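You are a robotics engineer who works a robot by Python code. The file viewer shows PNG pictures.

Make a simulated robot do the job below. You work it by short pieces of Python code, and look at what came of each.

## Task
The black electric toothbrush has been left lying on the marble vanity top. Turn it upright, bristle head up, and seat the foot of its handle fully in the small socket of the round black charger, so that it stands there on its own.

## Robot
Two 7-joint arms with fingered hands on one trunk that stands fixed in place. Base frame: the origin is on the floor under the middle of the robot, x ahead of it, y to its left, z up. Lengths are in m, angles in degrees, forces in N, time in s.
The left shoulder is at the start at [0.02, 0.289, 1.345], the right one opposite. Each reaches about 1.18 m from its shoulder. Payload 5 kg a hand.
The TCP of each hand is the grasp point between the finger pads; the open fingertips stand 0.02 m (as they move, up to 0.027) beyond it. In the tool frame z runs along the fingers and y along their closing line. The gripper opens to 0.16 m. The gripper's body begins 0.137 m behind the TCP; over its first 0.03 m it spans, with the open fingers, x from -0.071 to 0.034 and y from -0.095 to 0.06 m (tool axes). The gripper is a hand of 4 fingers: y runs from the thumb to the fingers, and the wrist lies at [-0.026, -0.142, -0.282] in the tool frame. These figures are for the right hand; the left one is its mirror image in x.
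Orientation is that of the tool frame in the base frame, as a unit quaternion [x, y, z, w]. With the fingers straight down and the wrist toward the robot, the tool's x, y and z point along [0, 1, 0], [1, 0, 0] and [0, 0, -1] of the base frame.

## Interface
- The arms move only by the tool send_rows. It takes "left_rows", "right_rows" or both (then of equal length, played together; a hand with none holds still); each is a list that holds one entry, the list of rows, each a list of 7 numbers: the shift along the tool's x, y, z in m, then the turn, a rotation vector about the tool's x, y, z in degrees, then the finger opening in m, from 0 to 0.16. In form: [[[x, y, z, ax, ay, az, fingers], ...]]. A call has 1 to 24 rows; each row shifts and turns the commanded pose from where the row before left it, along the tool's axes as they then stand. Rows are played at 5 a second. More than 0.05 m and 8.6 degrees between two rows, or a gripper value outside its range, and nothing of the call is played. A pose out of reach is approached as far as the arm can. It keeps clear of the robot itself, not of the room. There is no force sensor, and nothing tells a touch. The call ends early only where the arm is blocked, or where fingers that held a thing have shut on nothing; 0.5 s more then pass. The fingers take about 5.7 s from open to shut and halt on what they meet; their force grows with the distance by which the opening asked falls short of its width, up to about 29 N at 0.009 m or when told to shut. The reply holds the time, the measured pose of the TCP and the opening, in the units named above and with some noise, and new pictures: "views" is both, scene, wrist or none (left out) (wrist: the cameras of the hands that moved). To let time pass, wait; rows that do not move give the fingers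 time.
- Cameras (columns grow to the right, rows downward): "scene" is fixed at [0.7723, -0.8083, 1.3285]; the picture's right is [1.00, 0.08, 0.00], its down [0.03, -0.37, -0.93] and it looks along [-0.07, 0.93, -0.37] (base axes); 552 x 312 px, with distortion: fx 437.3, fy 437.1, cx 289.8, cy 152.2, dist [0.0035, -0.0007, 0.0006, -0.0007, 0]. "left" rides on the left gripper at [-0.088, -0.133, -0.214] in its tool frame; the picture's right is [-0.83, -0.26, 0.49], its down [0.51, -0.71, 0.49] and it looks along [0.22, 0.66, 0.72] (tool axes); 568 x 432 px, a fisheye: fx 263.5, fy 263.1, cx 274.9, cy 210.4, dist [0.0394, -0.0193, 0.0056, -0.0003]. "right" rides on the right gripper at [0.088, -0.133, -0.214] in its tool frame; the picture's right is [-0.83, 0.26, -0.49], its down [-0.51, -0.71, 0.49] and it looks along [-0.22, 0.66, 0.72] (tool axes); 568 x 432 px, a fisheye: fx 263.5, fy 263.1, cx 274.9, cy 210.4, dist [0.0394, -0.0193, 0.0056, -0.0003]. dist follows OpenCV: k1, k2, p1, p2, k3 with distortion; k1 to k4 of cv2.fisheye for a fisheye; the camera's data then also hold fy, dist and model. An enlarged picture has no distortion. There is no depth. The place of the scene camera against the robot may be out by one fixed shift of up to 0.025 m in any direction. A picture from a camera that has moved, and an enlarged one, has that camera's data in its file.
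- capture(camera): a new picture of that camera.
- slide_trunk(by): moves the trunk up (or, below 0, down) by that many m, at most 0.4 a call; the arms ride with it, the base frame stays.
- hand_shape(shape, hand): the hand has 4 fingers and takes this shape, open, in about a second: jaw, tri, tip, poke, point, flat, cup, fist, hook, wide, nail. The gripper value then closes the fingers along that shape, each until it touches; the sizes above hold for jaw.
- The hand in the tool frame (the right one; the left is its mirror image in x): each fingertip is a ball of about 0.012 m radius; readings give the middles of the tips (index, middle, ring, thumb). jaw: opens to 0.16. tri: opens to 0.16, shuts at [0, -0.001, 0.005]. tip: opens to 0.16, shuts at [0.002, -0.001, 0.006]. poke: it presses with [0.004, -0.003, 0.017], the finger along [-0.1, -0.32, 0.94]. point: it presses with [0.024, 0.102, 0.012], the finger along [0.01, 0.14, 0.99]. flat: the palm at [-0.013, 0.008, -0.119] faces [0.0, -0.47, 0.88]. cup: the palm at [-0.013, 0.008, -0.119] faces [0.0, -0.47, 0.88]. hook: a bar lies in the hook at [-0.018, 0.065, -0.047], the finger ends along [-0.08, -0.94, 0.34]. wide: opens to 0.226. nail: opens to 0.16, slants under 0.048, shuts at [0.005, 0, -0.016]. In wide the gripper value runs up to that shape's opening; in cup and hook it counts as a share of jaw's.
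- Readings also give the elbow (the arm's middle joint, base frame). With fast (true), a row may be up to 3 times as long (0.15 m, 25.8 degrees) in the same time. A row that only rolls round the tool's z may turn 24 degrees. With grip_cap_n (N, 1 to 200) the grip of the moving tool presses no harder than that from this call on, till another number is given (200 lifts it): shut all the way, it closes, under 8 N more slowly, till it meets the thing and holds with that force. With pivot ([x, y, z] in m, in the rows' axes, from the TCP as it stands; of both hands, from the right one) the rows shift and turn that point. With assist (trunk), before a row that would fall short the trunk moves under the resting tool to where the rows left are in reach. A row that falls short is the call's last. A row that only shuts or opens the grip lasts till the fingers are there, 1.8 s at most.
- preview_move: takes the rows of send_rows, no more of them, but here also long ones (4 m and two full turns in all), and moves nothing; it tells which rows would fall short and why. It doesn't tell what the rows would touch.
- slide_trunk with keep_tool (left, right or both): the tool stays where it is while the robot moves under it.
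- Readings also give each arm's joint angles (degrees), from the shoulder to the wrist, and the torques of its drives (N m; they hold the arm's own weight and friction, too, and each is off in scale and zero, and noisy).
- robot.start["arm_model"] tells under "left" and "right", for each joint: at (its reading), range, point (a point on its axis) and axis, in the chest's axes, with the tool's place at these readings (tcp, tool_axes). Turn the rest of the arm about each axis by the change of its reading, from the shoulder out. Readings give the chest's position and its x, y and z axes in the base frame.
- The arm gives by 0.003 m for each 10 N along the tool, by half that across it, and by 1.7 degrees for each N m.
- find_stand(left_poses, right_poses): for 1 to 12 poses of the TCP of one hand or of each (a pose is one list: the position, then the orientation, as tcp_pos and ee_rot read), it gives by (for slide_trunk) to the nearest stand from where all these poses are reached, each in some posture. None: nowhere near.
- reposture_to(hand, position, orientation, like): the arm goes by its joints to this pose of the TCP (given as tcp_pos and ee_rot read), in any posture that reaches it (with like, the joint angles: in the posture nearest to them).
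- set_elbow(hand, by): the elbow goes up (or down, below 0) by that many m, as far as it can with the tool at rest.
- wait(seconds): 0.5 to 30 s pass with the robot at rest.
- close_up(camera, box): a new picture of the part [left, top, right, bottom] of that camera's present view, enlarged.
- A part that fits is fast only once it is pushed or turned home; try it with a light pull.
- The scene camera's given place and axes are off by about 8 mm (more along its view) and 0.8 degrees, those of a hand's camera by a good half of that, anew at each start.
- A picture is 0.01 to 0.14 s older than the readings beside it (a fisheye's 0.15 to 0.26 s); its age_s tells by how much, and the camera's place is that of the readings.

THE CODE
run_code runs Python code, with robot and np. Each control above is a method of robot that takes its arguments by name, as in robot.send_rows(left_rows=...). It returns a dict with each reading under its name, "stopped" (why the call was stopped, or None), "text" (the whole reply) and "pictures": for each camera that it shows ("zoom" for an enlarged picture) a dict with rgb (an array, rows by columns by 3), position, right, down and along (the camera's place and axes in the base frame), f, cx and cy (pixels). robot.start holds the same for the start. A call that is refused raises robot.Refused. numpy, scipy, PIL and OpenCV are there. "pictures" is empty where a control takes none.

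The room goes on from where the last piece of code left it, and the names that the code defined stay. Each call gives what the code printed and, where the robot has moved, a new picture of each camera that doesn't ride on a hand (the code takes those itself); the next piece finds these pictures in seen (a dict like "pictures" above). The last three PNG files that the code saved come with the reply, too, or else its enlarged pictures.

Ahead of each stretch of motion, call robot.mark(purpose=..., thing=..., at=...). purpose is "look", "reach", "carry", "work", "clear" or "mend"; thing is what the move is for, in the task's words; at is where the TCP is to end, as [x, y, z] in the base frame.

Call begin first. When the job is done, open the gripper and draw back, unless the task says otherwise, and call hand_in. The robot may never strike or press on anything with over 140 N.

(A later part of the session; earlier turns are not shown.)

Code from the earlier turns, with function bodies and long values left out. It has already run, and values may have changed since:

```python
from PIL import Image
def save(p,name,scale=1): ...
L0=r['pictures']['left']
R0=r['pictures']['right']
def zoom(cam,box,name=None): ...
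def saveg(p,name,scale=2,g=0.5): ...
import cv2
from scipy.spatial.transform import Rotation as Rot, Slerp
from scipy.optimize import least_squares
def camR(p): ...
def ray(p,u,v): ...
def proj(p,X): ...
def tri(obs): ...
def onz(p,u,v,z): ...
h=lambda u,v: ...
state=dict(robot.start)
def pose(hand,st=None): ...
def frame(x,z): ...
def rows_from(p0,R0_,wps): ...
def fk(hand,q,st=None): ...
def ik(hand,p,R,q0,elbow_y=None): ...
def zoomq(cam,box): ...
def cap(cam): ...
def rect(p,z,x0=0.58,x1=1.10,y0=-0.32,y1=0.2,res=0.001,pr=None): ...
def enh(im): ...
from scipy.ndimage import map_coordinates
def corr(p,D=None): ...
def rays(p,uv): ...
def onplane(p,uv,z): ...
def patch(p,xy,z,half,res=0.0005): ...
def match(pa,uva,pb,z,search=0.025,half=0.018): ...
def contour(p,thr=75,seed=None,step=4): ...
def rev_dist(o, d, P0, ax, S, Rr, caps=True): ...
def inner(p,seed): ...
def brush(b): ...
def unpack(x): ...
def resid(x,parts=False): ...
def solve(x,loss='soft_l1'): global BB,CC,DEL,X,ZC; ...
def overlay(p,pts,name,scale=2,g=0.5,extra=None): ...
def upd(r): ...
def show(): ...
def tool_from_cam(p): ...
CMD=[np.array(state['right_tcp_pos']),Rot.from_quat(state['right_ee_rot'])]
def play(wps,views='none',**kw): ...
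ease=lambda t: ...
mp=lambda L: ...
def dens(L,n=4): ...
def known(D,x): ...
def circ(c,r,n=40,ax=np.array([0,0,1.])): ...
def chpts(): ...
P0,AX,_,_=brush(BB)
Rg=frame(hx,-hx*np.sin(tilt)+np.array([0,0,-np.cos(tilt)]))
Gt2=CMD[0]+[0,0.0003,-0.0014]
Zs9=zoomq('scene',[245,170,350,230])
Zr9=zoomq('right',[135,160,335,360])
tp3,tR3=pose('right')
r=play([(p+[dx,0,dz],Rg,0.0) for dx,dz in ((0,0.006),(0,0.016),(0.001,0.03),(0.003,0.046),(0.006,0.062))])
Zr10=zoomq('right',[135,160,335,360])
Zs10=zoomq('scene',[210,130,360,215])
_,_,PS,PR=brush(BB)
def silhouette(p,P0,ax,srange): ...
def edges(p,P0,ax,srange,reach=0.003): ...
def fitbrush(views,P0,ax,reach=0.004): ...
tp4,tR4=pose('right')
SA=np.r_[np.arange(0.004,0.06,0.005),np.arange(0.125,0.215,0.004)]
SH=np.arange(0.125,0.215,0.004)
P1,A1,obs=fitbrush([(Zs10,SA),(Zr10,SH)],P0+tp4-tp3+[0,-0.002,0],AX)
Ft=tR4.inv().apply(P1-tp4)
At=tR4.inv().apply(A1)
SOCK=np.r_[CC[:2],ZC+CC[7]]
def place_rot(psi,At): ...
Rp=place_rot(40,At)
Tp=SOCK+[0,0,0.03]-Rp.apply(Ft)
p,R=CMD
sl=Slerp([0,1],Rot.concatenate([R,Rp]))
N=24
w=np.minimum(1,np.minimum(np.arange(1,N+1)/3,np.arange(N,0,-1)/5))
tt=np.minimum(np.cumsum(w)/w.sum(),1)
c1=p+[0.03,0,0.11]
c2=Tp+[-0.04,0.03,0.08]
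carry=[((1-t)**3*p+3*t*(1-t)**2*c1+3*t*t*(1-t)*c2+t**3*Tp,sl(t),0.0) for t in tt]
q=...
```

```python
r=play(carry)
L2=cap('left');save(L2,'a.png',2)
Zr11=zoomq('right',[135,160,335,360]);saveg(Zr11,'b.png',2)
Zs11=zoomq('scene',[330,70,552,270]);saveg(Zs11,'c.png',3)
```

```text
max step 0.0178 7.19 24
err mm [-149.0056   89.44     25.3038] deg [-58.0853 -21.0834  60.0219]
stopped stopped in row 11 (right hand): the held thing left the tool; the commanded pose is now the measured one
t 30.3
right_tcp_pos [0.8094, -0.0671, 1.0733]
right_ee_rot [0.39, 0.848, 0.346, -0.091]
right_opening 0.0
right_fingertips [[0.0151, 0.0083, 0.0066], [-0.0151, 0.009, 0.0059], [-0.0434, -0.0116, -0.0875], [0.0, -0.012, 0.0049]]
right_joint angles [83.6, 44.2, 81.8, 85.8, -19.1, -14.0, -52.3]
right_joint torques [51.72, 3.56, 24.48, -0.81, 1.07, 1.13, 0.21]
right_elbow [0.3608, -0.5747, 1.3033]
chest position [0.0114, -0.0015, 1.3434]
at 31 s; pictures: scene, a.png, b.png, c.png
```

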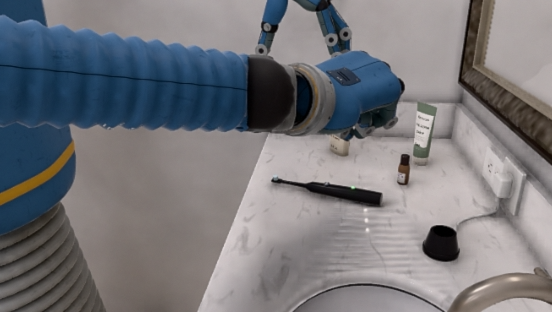

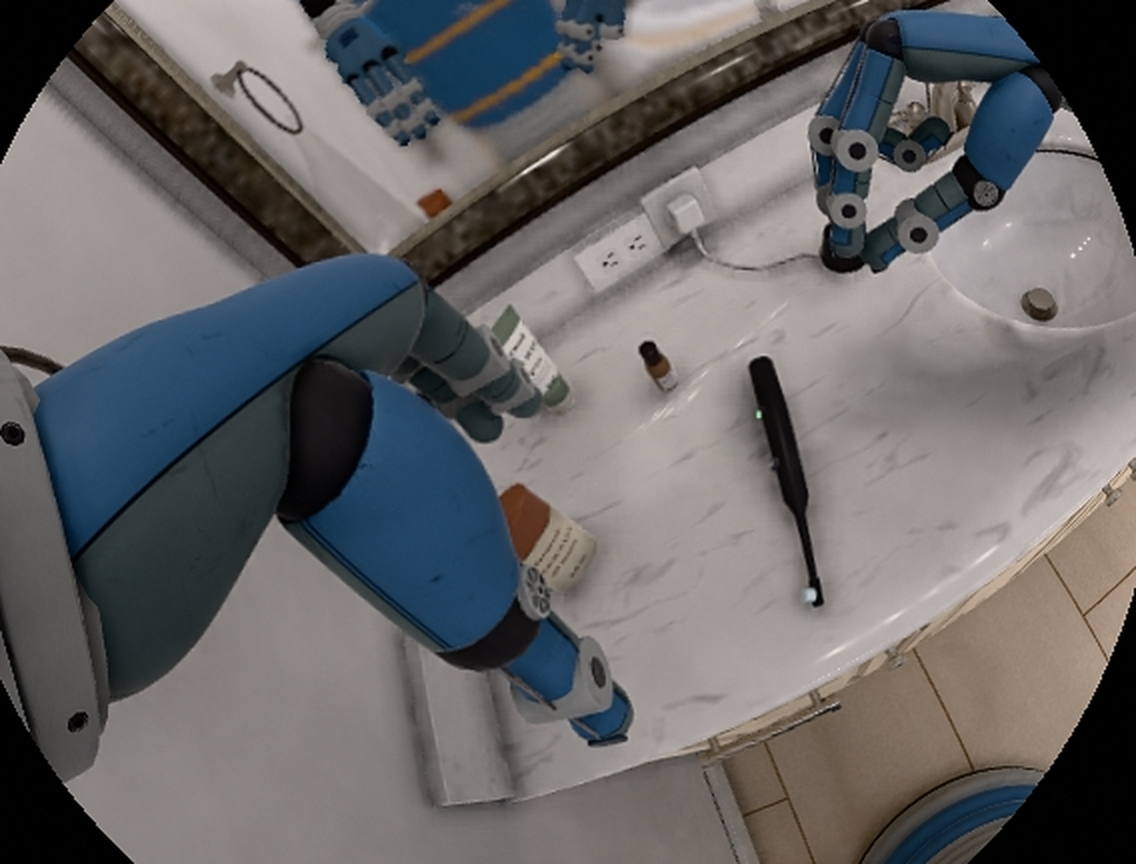

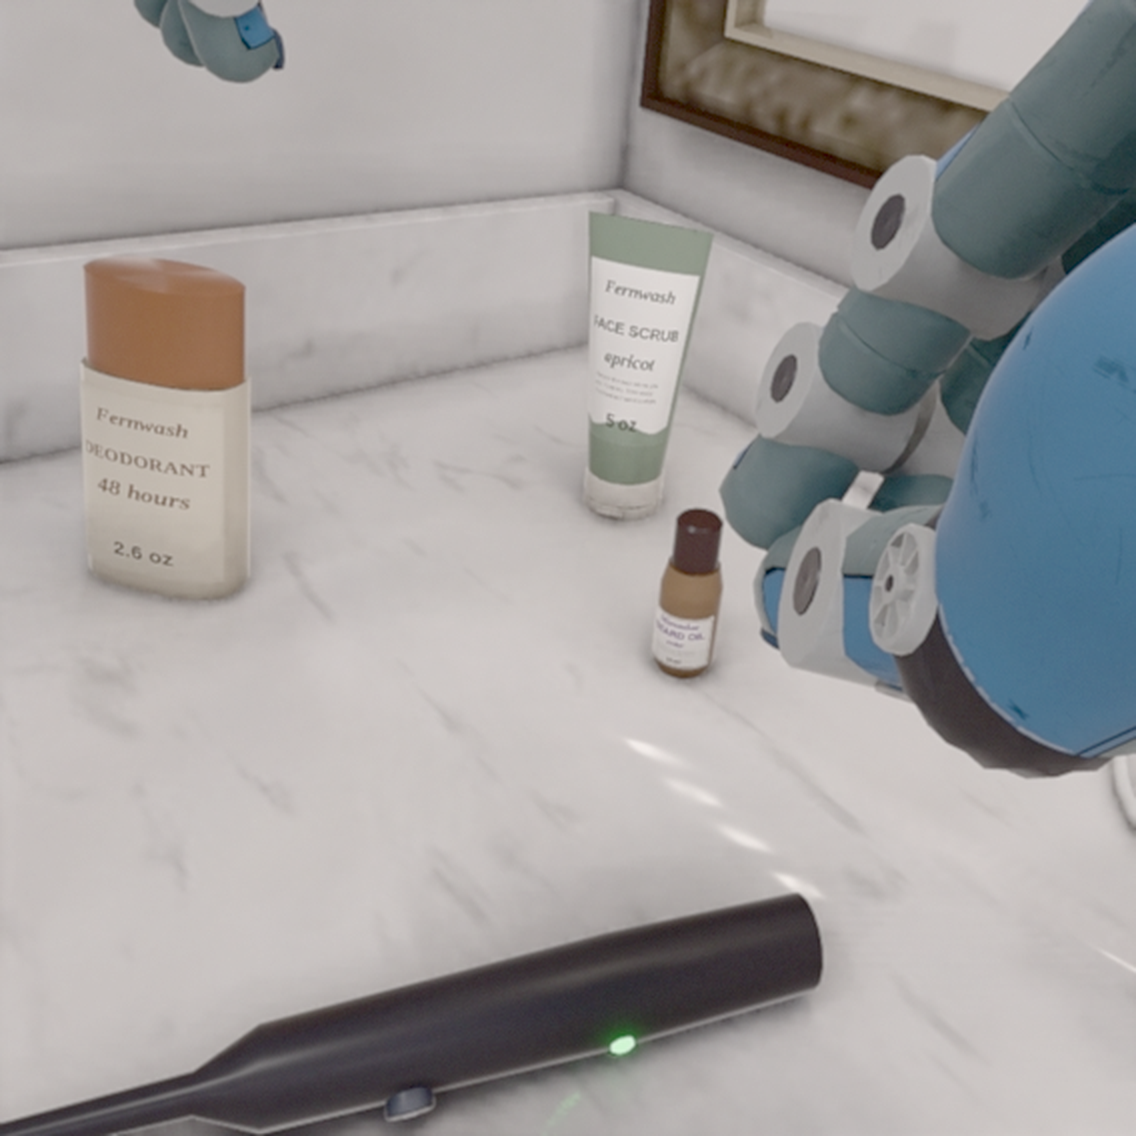

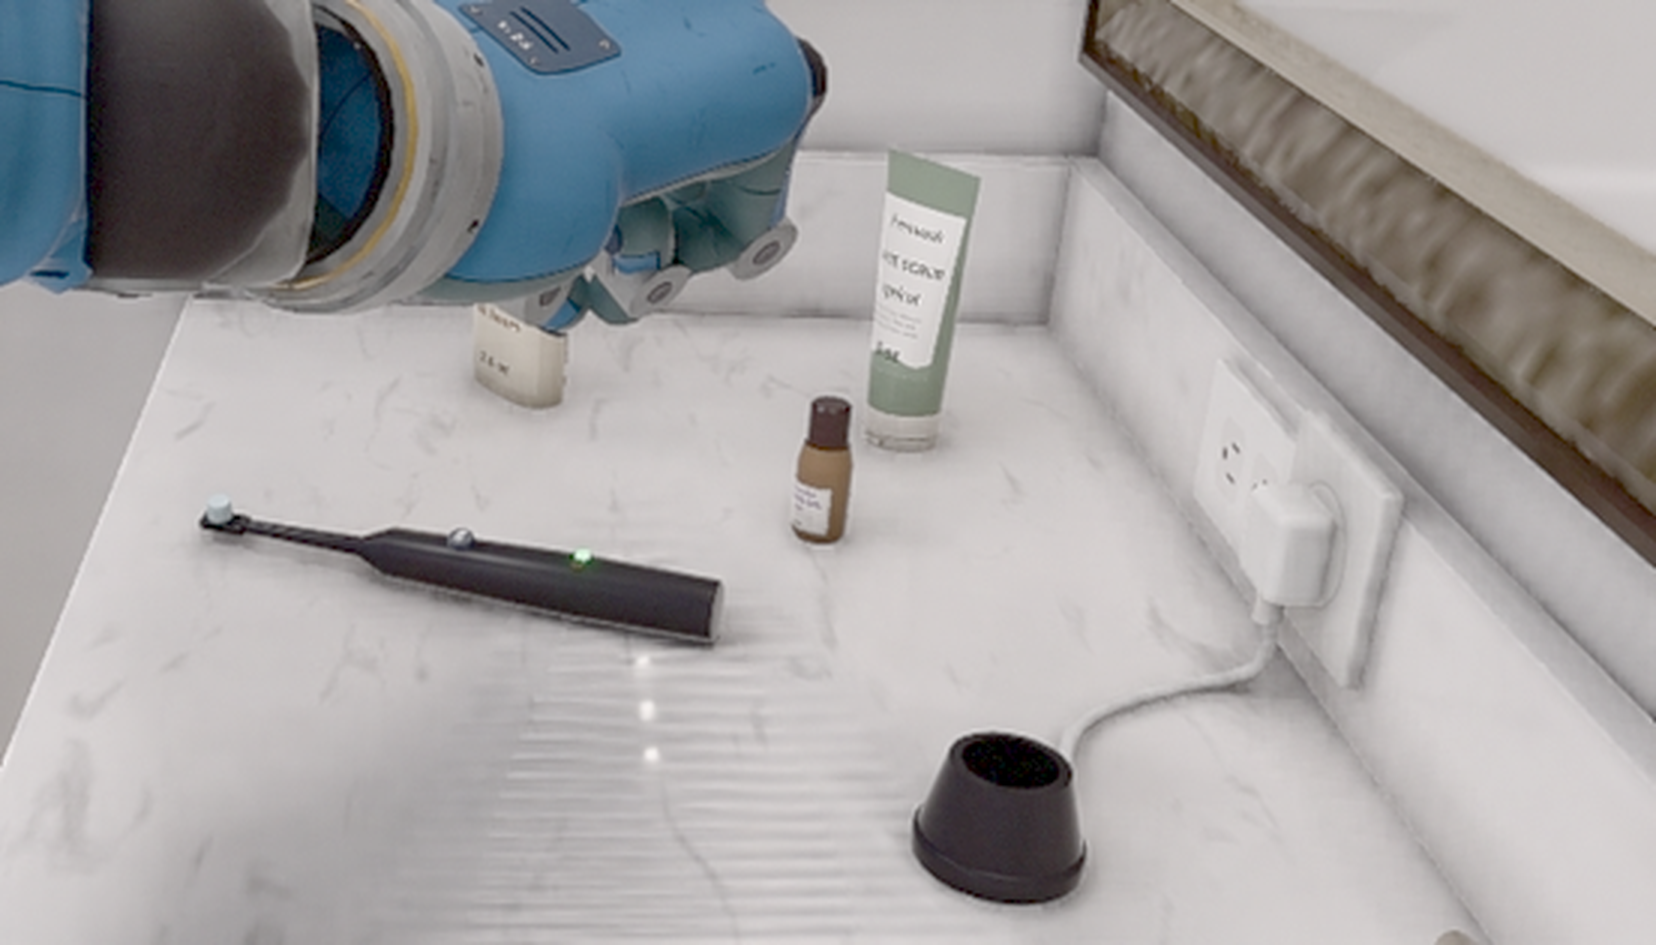

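```python
CMD=[np.array(state['right_tcp_pos']),Rot.from_quat(state['right_ee_rot'])]
import time
Za=zoomq('left',[330,160,490,320]);time.sleep(1.0);Zb=zoomq('left',[330,160,490,320]);Zc=zoomq('scene',[250,150,410,240])
Image.fromarray(np.hstack([(255*(p['rgb']/255.)**.5).astype(np.uint8) for p in (Za,Zb)])).save('a.png');saveg(Zc,'b.png',2)
d=np.dstack([cv2.cvtColor(p['rgb'],cv2.COLOR_RGB2GRAY) for p in (Zr9,Zr10,Zr10)])[120:420,250:520]
Image.fromarray(cv2.resize((255*(d/255.)**.5).astype(np.uint8),None,fx=4,fy=4,interpolation=cv2.INTER_CUBIC)).save('c.png')
print(r['text'])
```

```text
t: 30.3
left_tcp_pos: [0.7006, 0.2023, 1.131]
left_ee_rot: [0.708, 0.707, 0.0, -0.001]
left_opening: 0.1595
left_shape: jaw
left_fingertips: [[-0.0099, 0.0911, 0.0043], [0.0192, 0.0917, 0.0058], [0.0481, 0.0926, -0.0001], [-0.0002, -0.0932, 0.0029]]
left_joint angles: [151.7, -7.0, 2.8, 112.6, 11.9, -1.6, -4.4]
left_joint torques: [34.52, 1.56, -3.55, -17.84, 0.19, 3.66, -0.02]
left_elbow: [0.2624, 0.2324, 1.7181]
right_tcp_pos: [0.8094, -0.0671, 1.0733]
right_ee_rot: [0.39, 0.848, 0.346, -0.091]
right_opening: 0.0
right_shape: tri
right_fingertips: [[0.0151, 0.0083, 0.0066], [-0.0151, 0.009, 0.0059], [-0.0434, -0.0116, -0.0875], [0.0, -0.012, 0.0049]]
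right_joint angles: [83.6, 44.2, 81.8, 85.8, -19.1, -14.0, -52.3]
right_joint torques: [51.72, 3.56, 24.48, -0.81, 1.07, 1.13, 0.21]
right_elbow: [0.3608, -0.5747, 1.3033]
right joints allow a turn about the tool's z of: [90.0, -80.0]
trunk travel left (down, up): [-0.346, 0.344]
chest position: [0.0114, -0.0015, 1.3434]
chest axes: [[1.0, 0.0, -0.0082], [0.0001, 1.0, 0.0012], [0.0082, -0.0012, 1.0]]
stopped in row 11 (right hand): the held thing left the tool; the commanded pose is now the measured one
at 31 s; pictures: a.png, b.png, c.png
```

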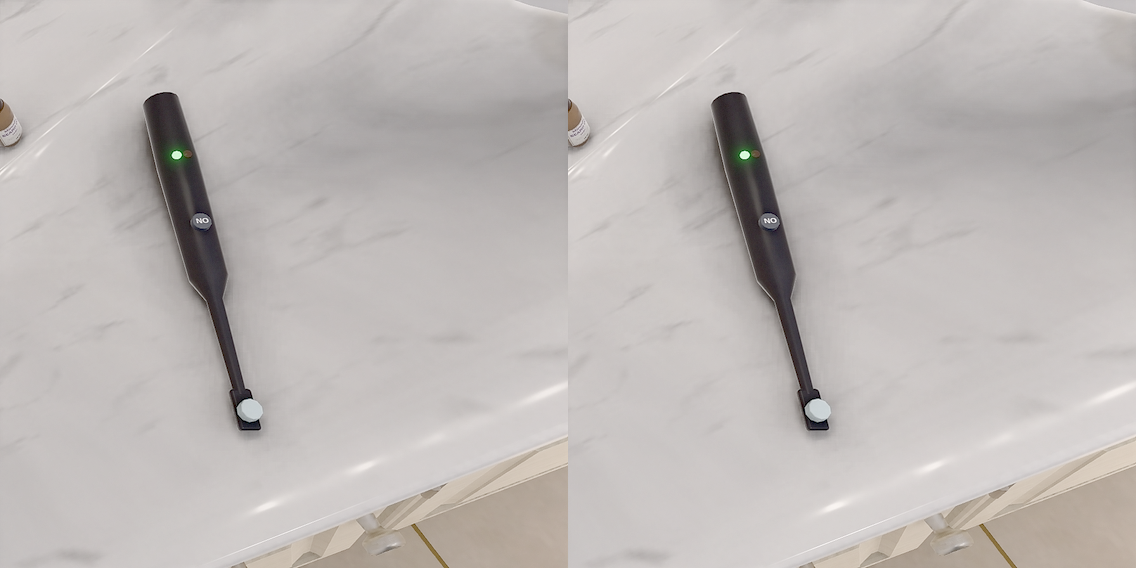

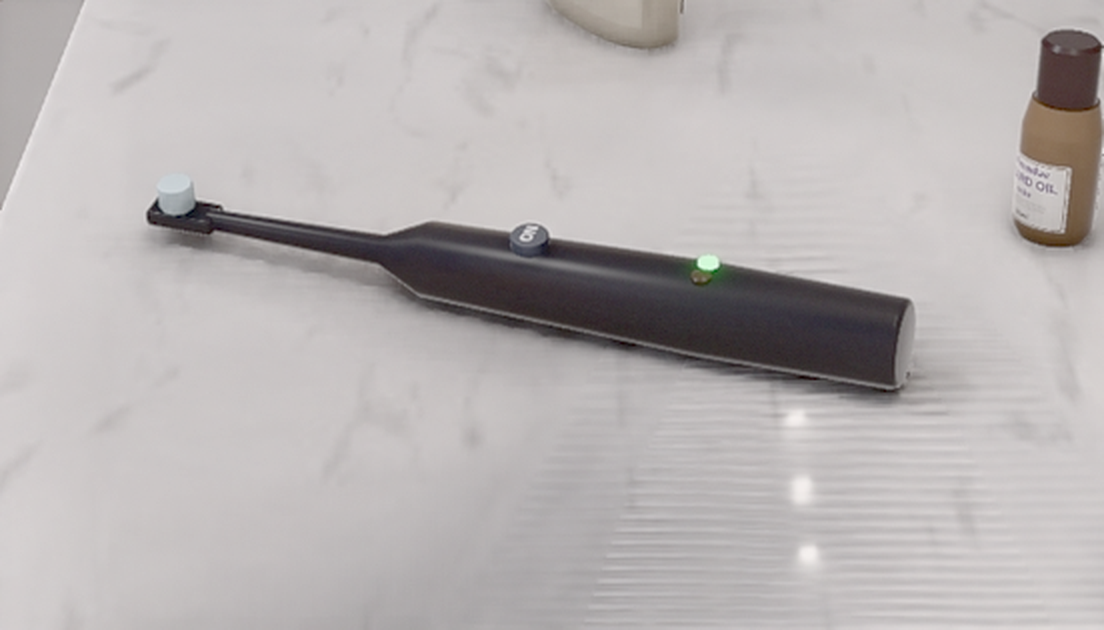

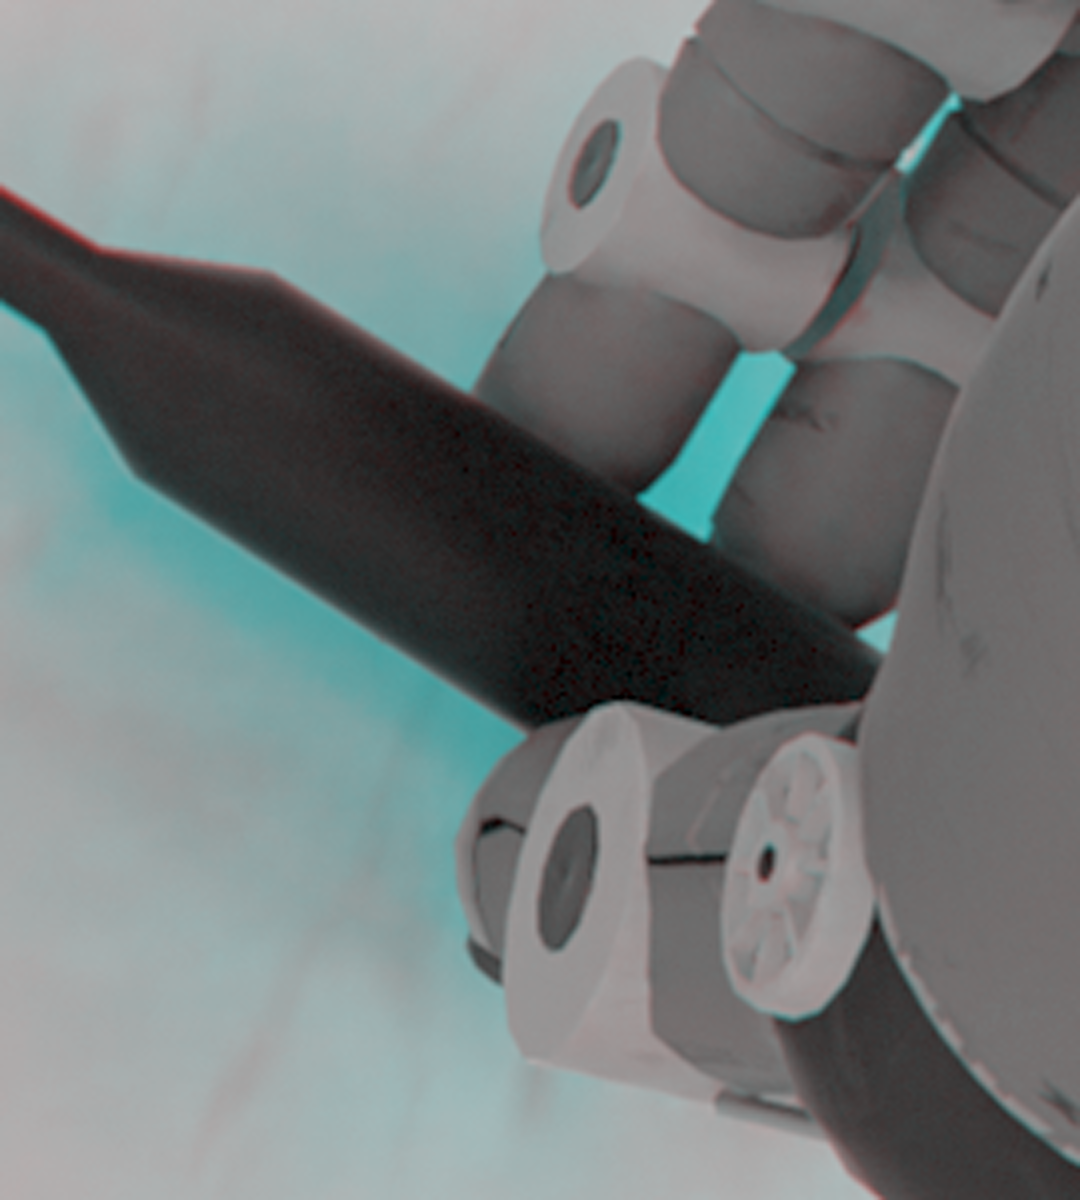

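```python
Zd=zoomq('left',[345,168,455,312]);Ze=zoomq('right',[90,290,300,420])
Pf,e1=tri([(corr(Za),161,101),(corr(Zc),*h(905,343))]);Pn,e2=tri([(corr(Za),215,301),(corr(Zc),*h(383,247))]);print(Pf,e1,Pn,e2)
ax=(Pn-Pf)/np.linalg.norm(Pn-Pf)
SALL=np.arange(0.004,0.21,0.004)
P2,A2,obs=fitbrush([(Zd,SALL),(Zc,SALL),(Ze,SALL)],Pf,ax,0.003);print(P2,A2,'axis height',[(s,round(P2[2]+A2[2]*s-ZC,4)) for s in (0,0.06,0.09,0.15,0.22)])
for (p,e),n in zip(obs,'abc'):overlay(p,e,n+'.png',extra=proj(corr(p),np.array([a for a,_ in silhouette(p,P2,A2,SALL)])))
```

```text
[ 0.8783 -0.004   0.9028] [0.0004, 0.0004] [0.7242 0.0533 0.8979] [0.001, 0.001]
n [48, 51, 57] rms mm [0.31, 0.16, 0.25]
[ 0.8777 -0.0028  0.9022] [-0.9387  0.3433 -0.0306] axis height [(0, np.float64(0.0164)), (0.06, np.float64(0.0145)), (0.09, np.float64(0.0136)), (0.15, np.float64(0.0118)), (0.22, np.float64(0.0096))]
at 31 s; pictures: a.png, b.png, c.png
```

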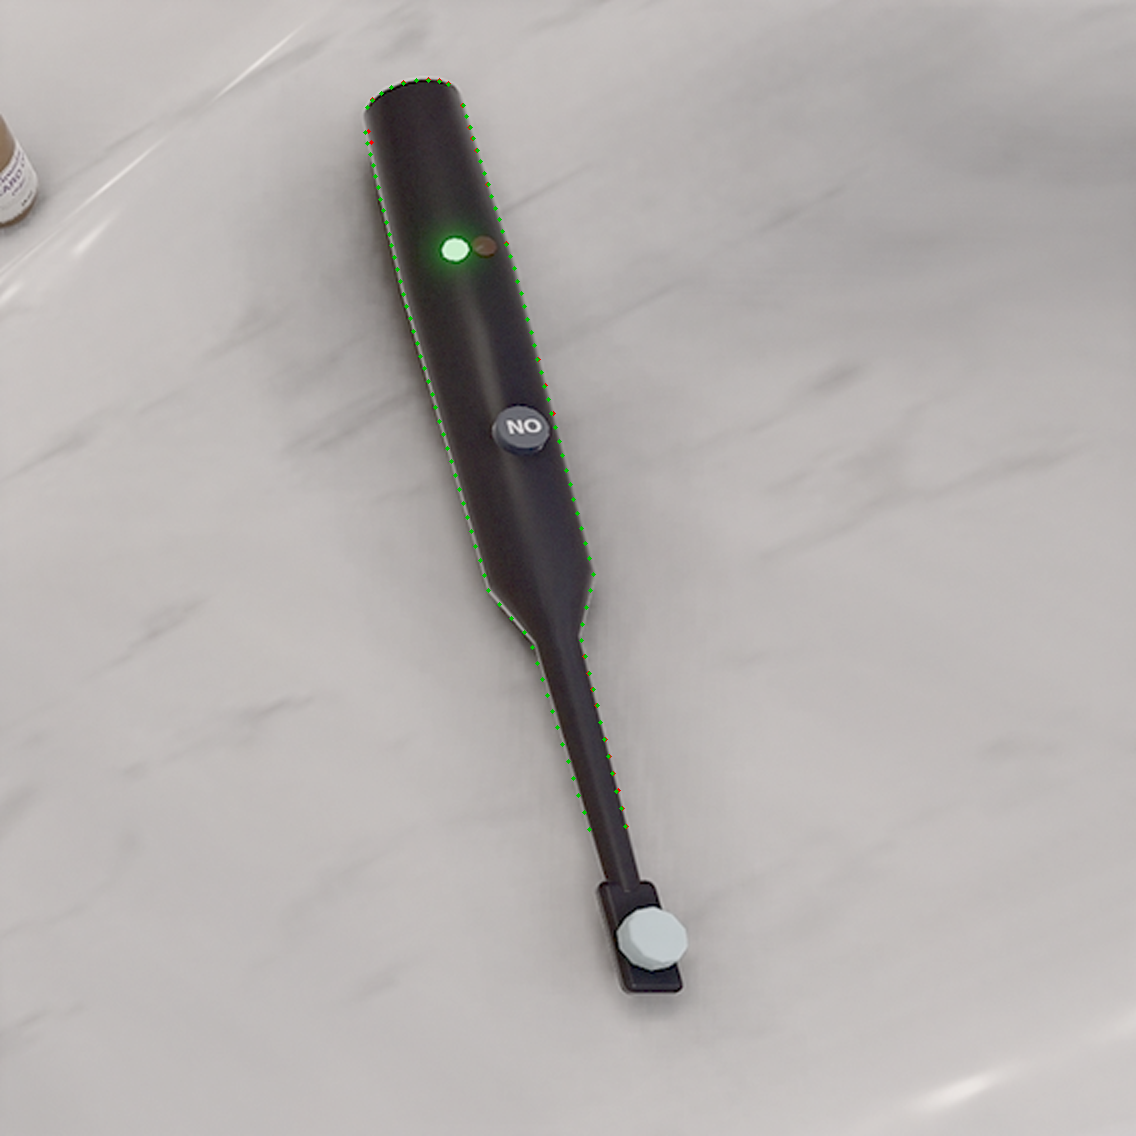

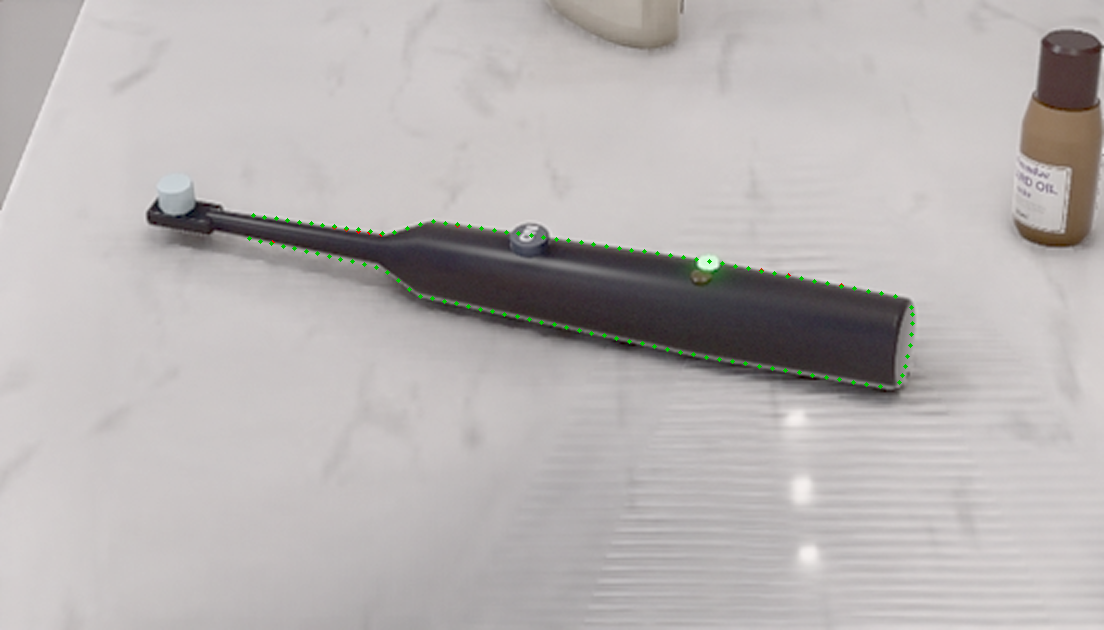

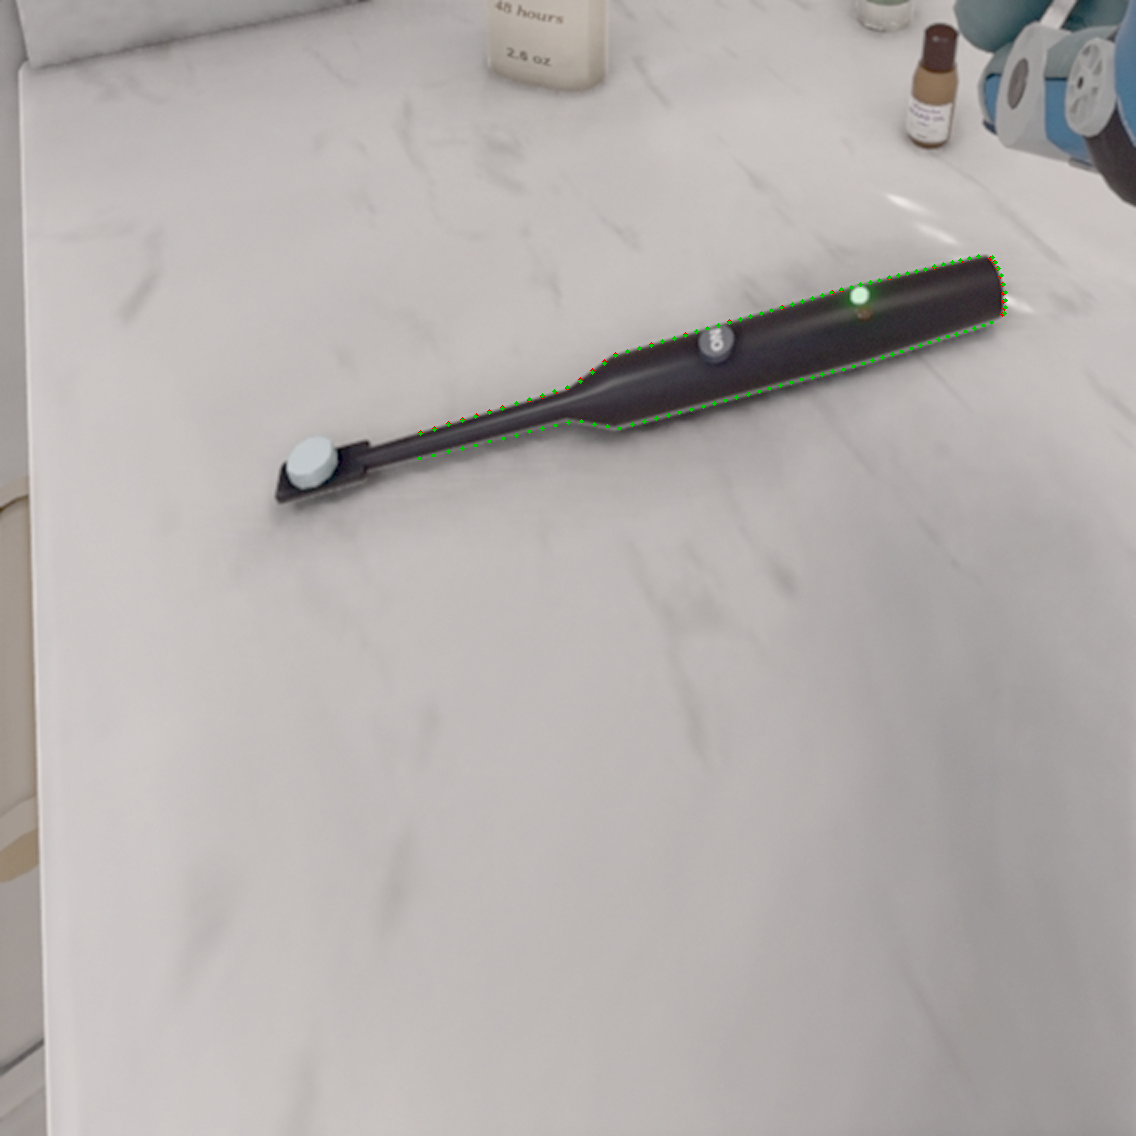

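```python
Zf=zoomq('left',[400,80,480,145]);Zg=zoomq('left',[395,5,540,145])
tp5,tR5=pose('right');T5=tp5+tR5.apply(state['right_fingertips'])
def toolgrid(x):
    return np.array([[x,y,z] for y in np.arange(-0.04,0.041,0.01) for z in np.arange(-0.04,0.031,0.005)])
overlay(Zf,proj(corr(Zf),T5),'a.png',extra=proj(corr(Zf),tp5+tR5.apply(toolgrid(0.0))));saveg(Zg,'b.png')
print(tR5.inv().apply(corr(Zf)['position']-tp5))
```

```text
[ 0.3858  0.047  -0.1091]
at 31 s; pictures: a.png, b.png
```

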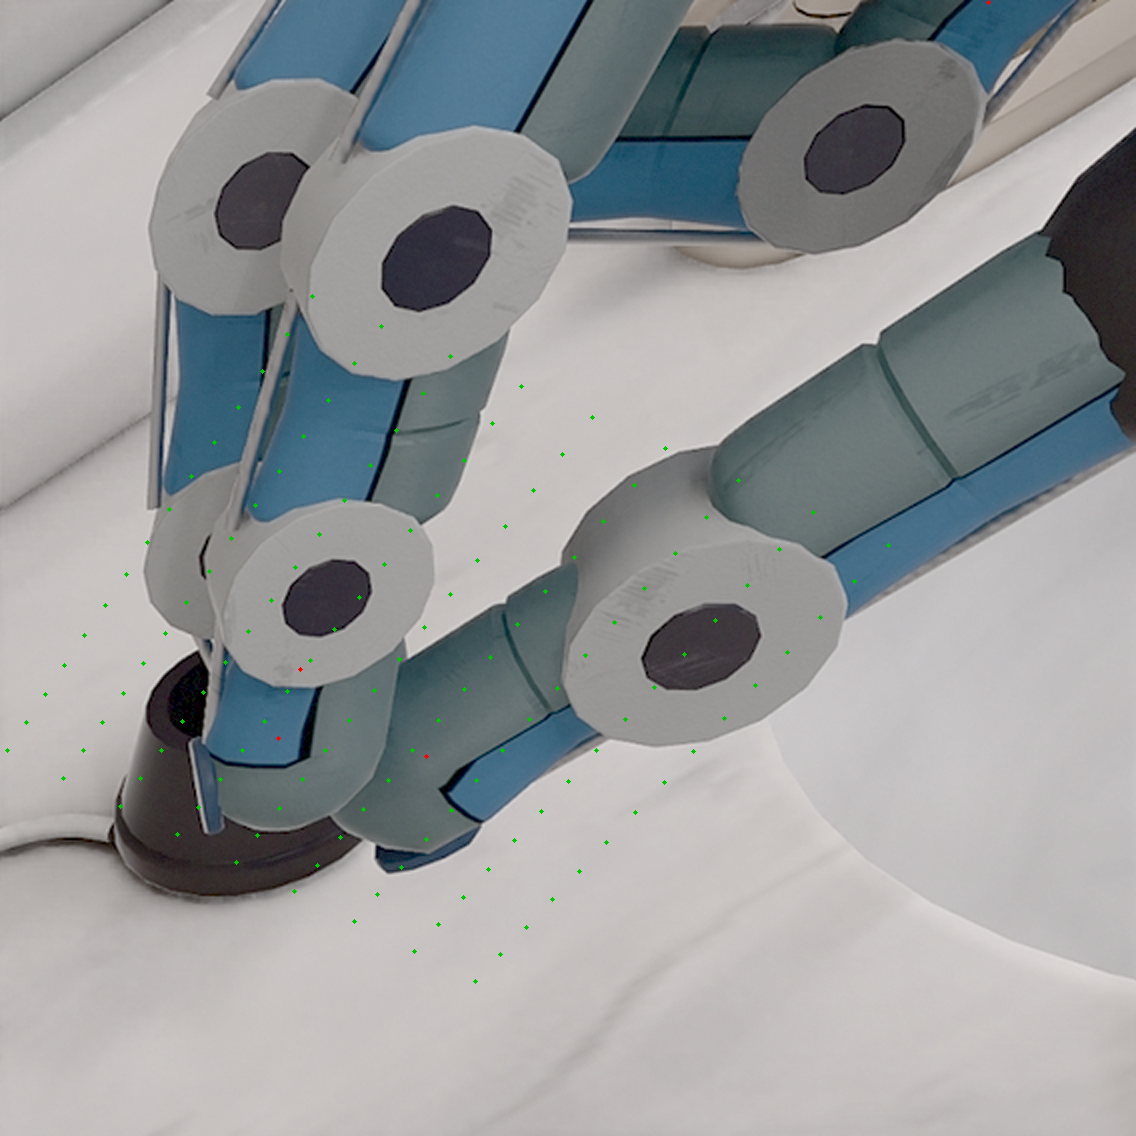

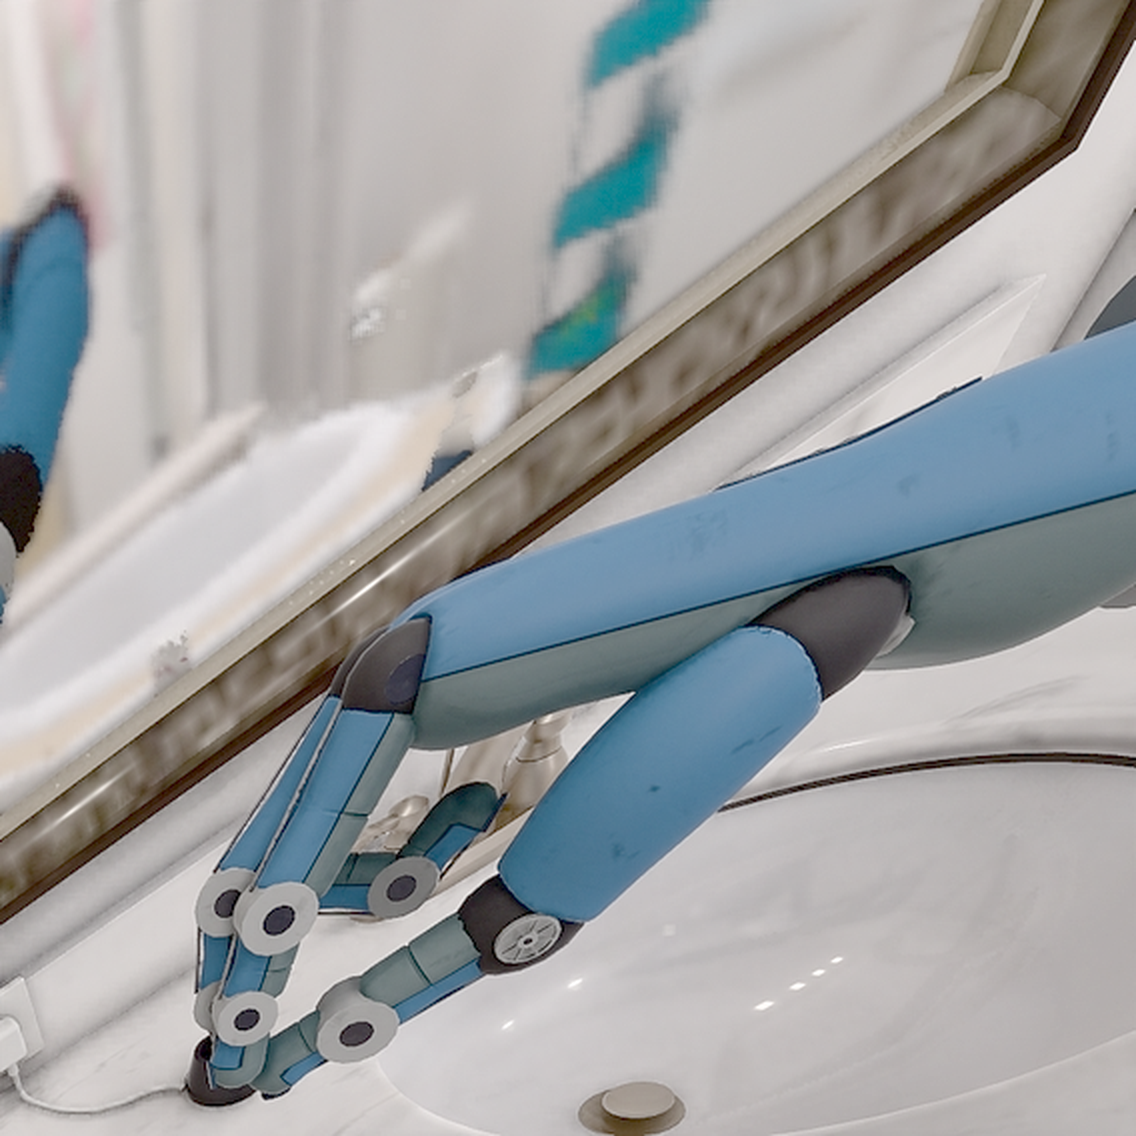

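```python
tilt=np.radians(3);hx=np.array([A2[0],A2[1],0]);hx/=np.linalg.norm(hx)
Rg2=frame(hx,-hx*np.sin(tilt)+np.array([0,0,-np.cos(tilt)]))*Rot.from_rotvec([-1.2,0,0],degrees=True)
print(Rg2.as_matrix())
G=P2+A2*0.089
Gt=G-Rg2.apply([0,-0.0015,0.007]);Gt[2]=0.9062
robot.mark(purpose='mend',thing='black electric toothbrush',at=[float(v) for v in Gt])
p,R=CMD;sl=Slerp([0,1],Rot.concatenate([R,Rg2]));N=17;end=Gt+[0,0,0.036];ctrl=end+[0,0,0.11]
w=np.minimum(1,np.minimum(np.arange(1,N+1)/3,np.arange(N,0,-1)/4));tt=np.minimum(np.cumsum(w)/w.sum(),1)
wps=[((1-t)**2*p+2*t*(1-t)*ctrl+t*t*end,sl(min(1,ease(min(1,t/0.88)))),min(0.052,0.008*(i+1))) for i,t in enumerate(tt)]
print(robot.preview_move(right_rows=[rows_from(*CMD,wps)])['text'])
r=play(wps)
Zr12=zoomq('right',[135,160,335,360]);saveg(Zr12,'a.png',2)
Zs12=zoomq('scene',[260,140,400,220]);saveg(Zs12,'b.png',2)
```

```text
[[-0.9379  0.3424  0.0563]
 [ 0.343   0.9393  0.0017]
 [-0.0523  0.0209 -0.9984]]
every row is in reach
right fingertips at the last pose, as now bent (base frame): [[0.783, 0.043, 0.936], [0.812, 0.032, 0.937], [0.827, 0.006, 1.041], [0.79, 0.02, 0.938]]
max step 0.0136 4.99 17
err mm [0.1004 2.2724 0.3   ] deg [-0.1384  0.3283 -0.2264]
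stopped None
t 35.3
right_tcp_pos [0.7944, 0.0314, 0.9425]
right_ee_rot [0.176, 0.984, 0.004, 0.025]
right_opening 0.0492
right_fingertips [[0.0155, 0.0381, 0.0073], [-0.0149, 0.0387, 0.0059], [-0.0449, -0.0113, -0.0868], [-0.0002, -0.0393, 0.0049]]
right_joint angles [101.5, 11.4, 50.4, 67.2, -34.3, -28.4, -47.0]
right_joint torques [57.85, 3.03, 17.5, -12.04, 1.12, 2.78, 0.39]
right_elbow [0.459, -0.3516, 1.41]
chest position [0.0129, 0.0001, 1.3434]
at 35 s; pictures: scene, a.png, b.png
```

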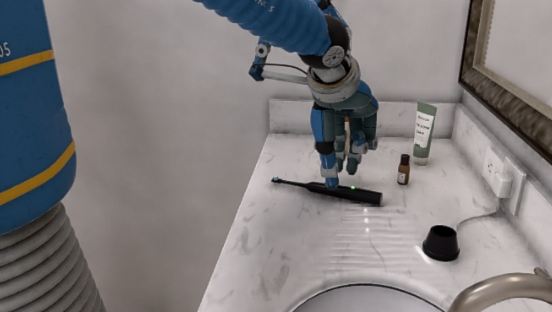

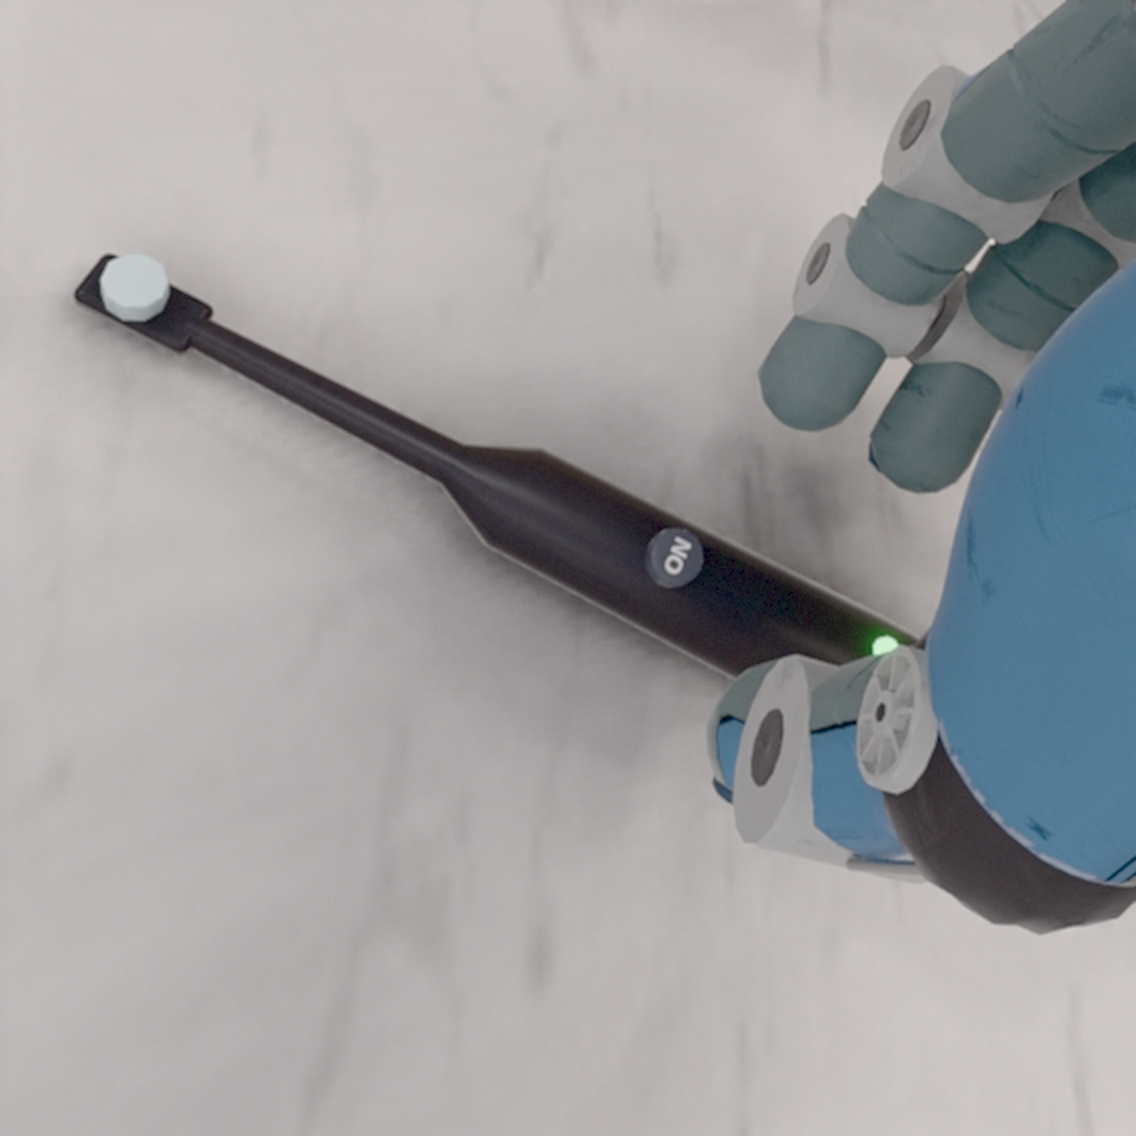

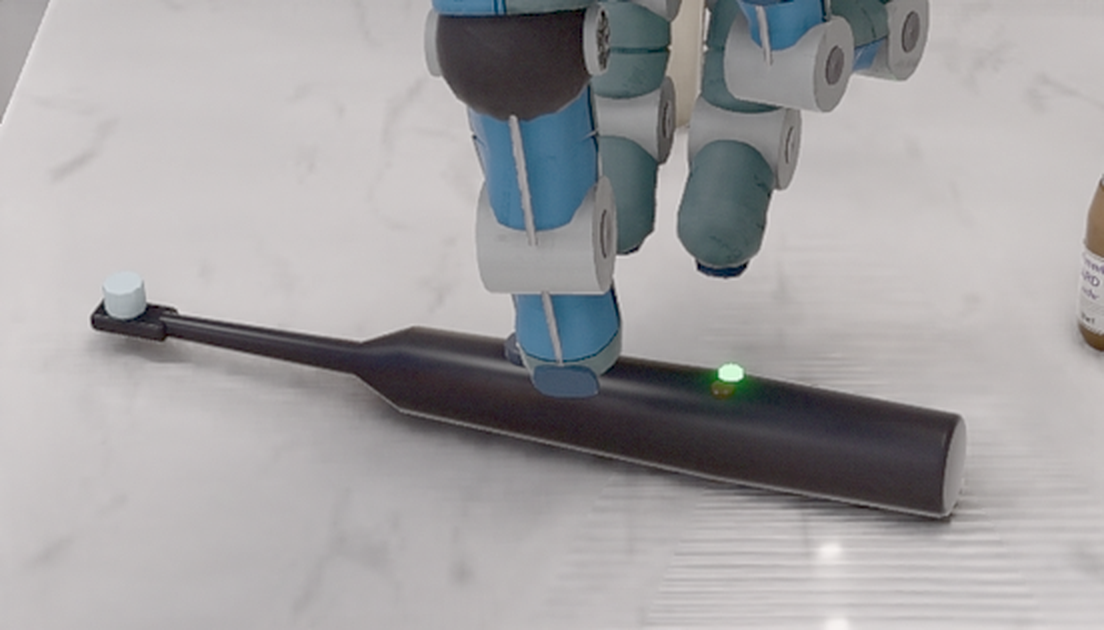

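```python
tilt=np.radians(2.2)
Rg2b=frame(hx,-hx*np.sin(tilt)+np.array([0,0,-np.cos(tilt)]))*Rot.from_rotvec([-1.2,0,0],degrees=True)
tgt=np.array([Gt[0],Gt[1]-0.002,0.9054]);p,R=CMD;sl=Slerp([0,1],Rot.concatenate([R,Rg2b]))
r=play([(p+(tgt-p)*t,sl(min(1,1.3*t)),0.052-0.008*min(1,1.3*t)) for t in (0.25,0.55,0.8,0.94,1.0)])
def rel_tips(Pb,Ab):
    tp,tR=pose('right');T=tp+tR.apply(state['right_fingertips']);side=np.cross([0,0,-1],Ab);side/=np.linalg.norm(side);up=np.cross(side,Ab);up*=np.sign(up[2])
    for n,t in zip(('index','middle','ring','thumb'),T):
        if n!='ring':print(n,'s,side,up,height mm',(np.array([(t-Pb)@Ab,(t-Pb)@side,(t-Pb)@up,t[2]-ZC])*1000).round(1))
rel_tips(P2,A2)
Zr13=zoomq('right',[225,215,325,335]);saveg(Zr13,'a.png',2)
Zs13=zoomq('scene',[295,165,385,216]);saveg(Zs13,'b.png',2)
```

```text
max step 0.0111 0.31 5
err mm [-0.3996  1.5724  0.9   ] deg [-0.2045  0.1209 -0.1055]
stopped None
t 36.6
right_tcp_pos [0.7939, 0.0287, 0.9063]
right_ee_rot [0.175, 0.984, 0.005, 0.02]
right_opening 0.0427
right_fingertips [[0.0155, 0.0337, 0.0076], [-0.0153, 0.0342, 0.0063], [-0.0449, -0.0113, -0.0868], [0.0004, -0.0361, 0.0047]]
right_joint angles [97.8, 11.1, 51.0, 64.8, -34.0, -28.0, -49.4]
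right_joint torques [56.47, 2.35, 17.1, -11.45, 1.14, 2.51, 0.19]
right_elbow [0.462, -0.3513, 1.3837]
chest position [0.0127, 0.0001, 1.3434]
index s,side,up,height mm [104.8  34.7  -0.3  12.8]
middle s,side,up,height mm [74.  35.1  1.2 15.3]
thumb s,side,up,height mm [ 89.8 -35.2   1.5  15.1]
at 37 s; pictures: scene, a.png, b.png
```

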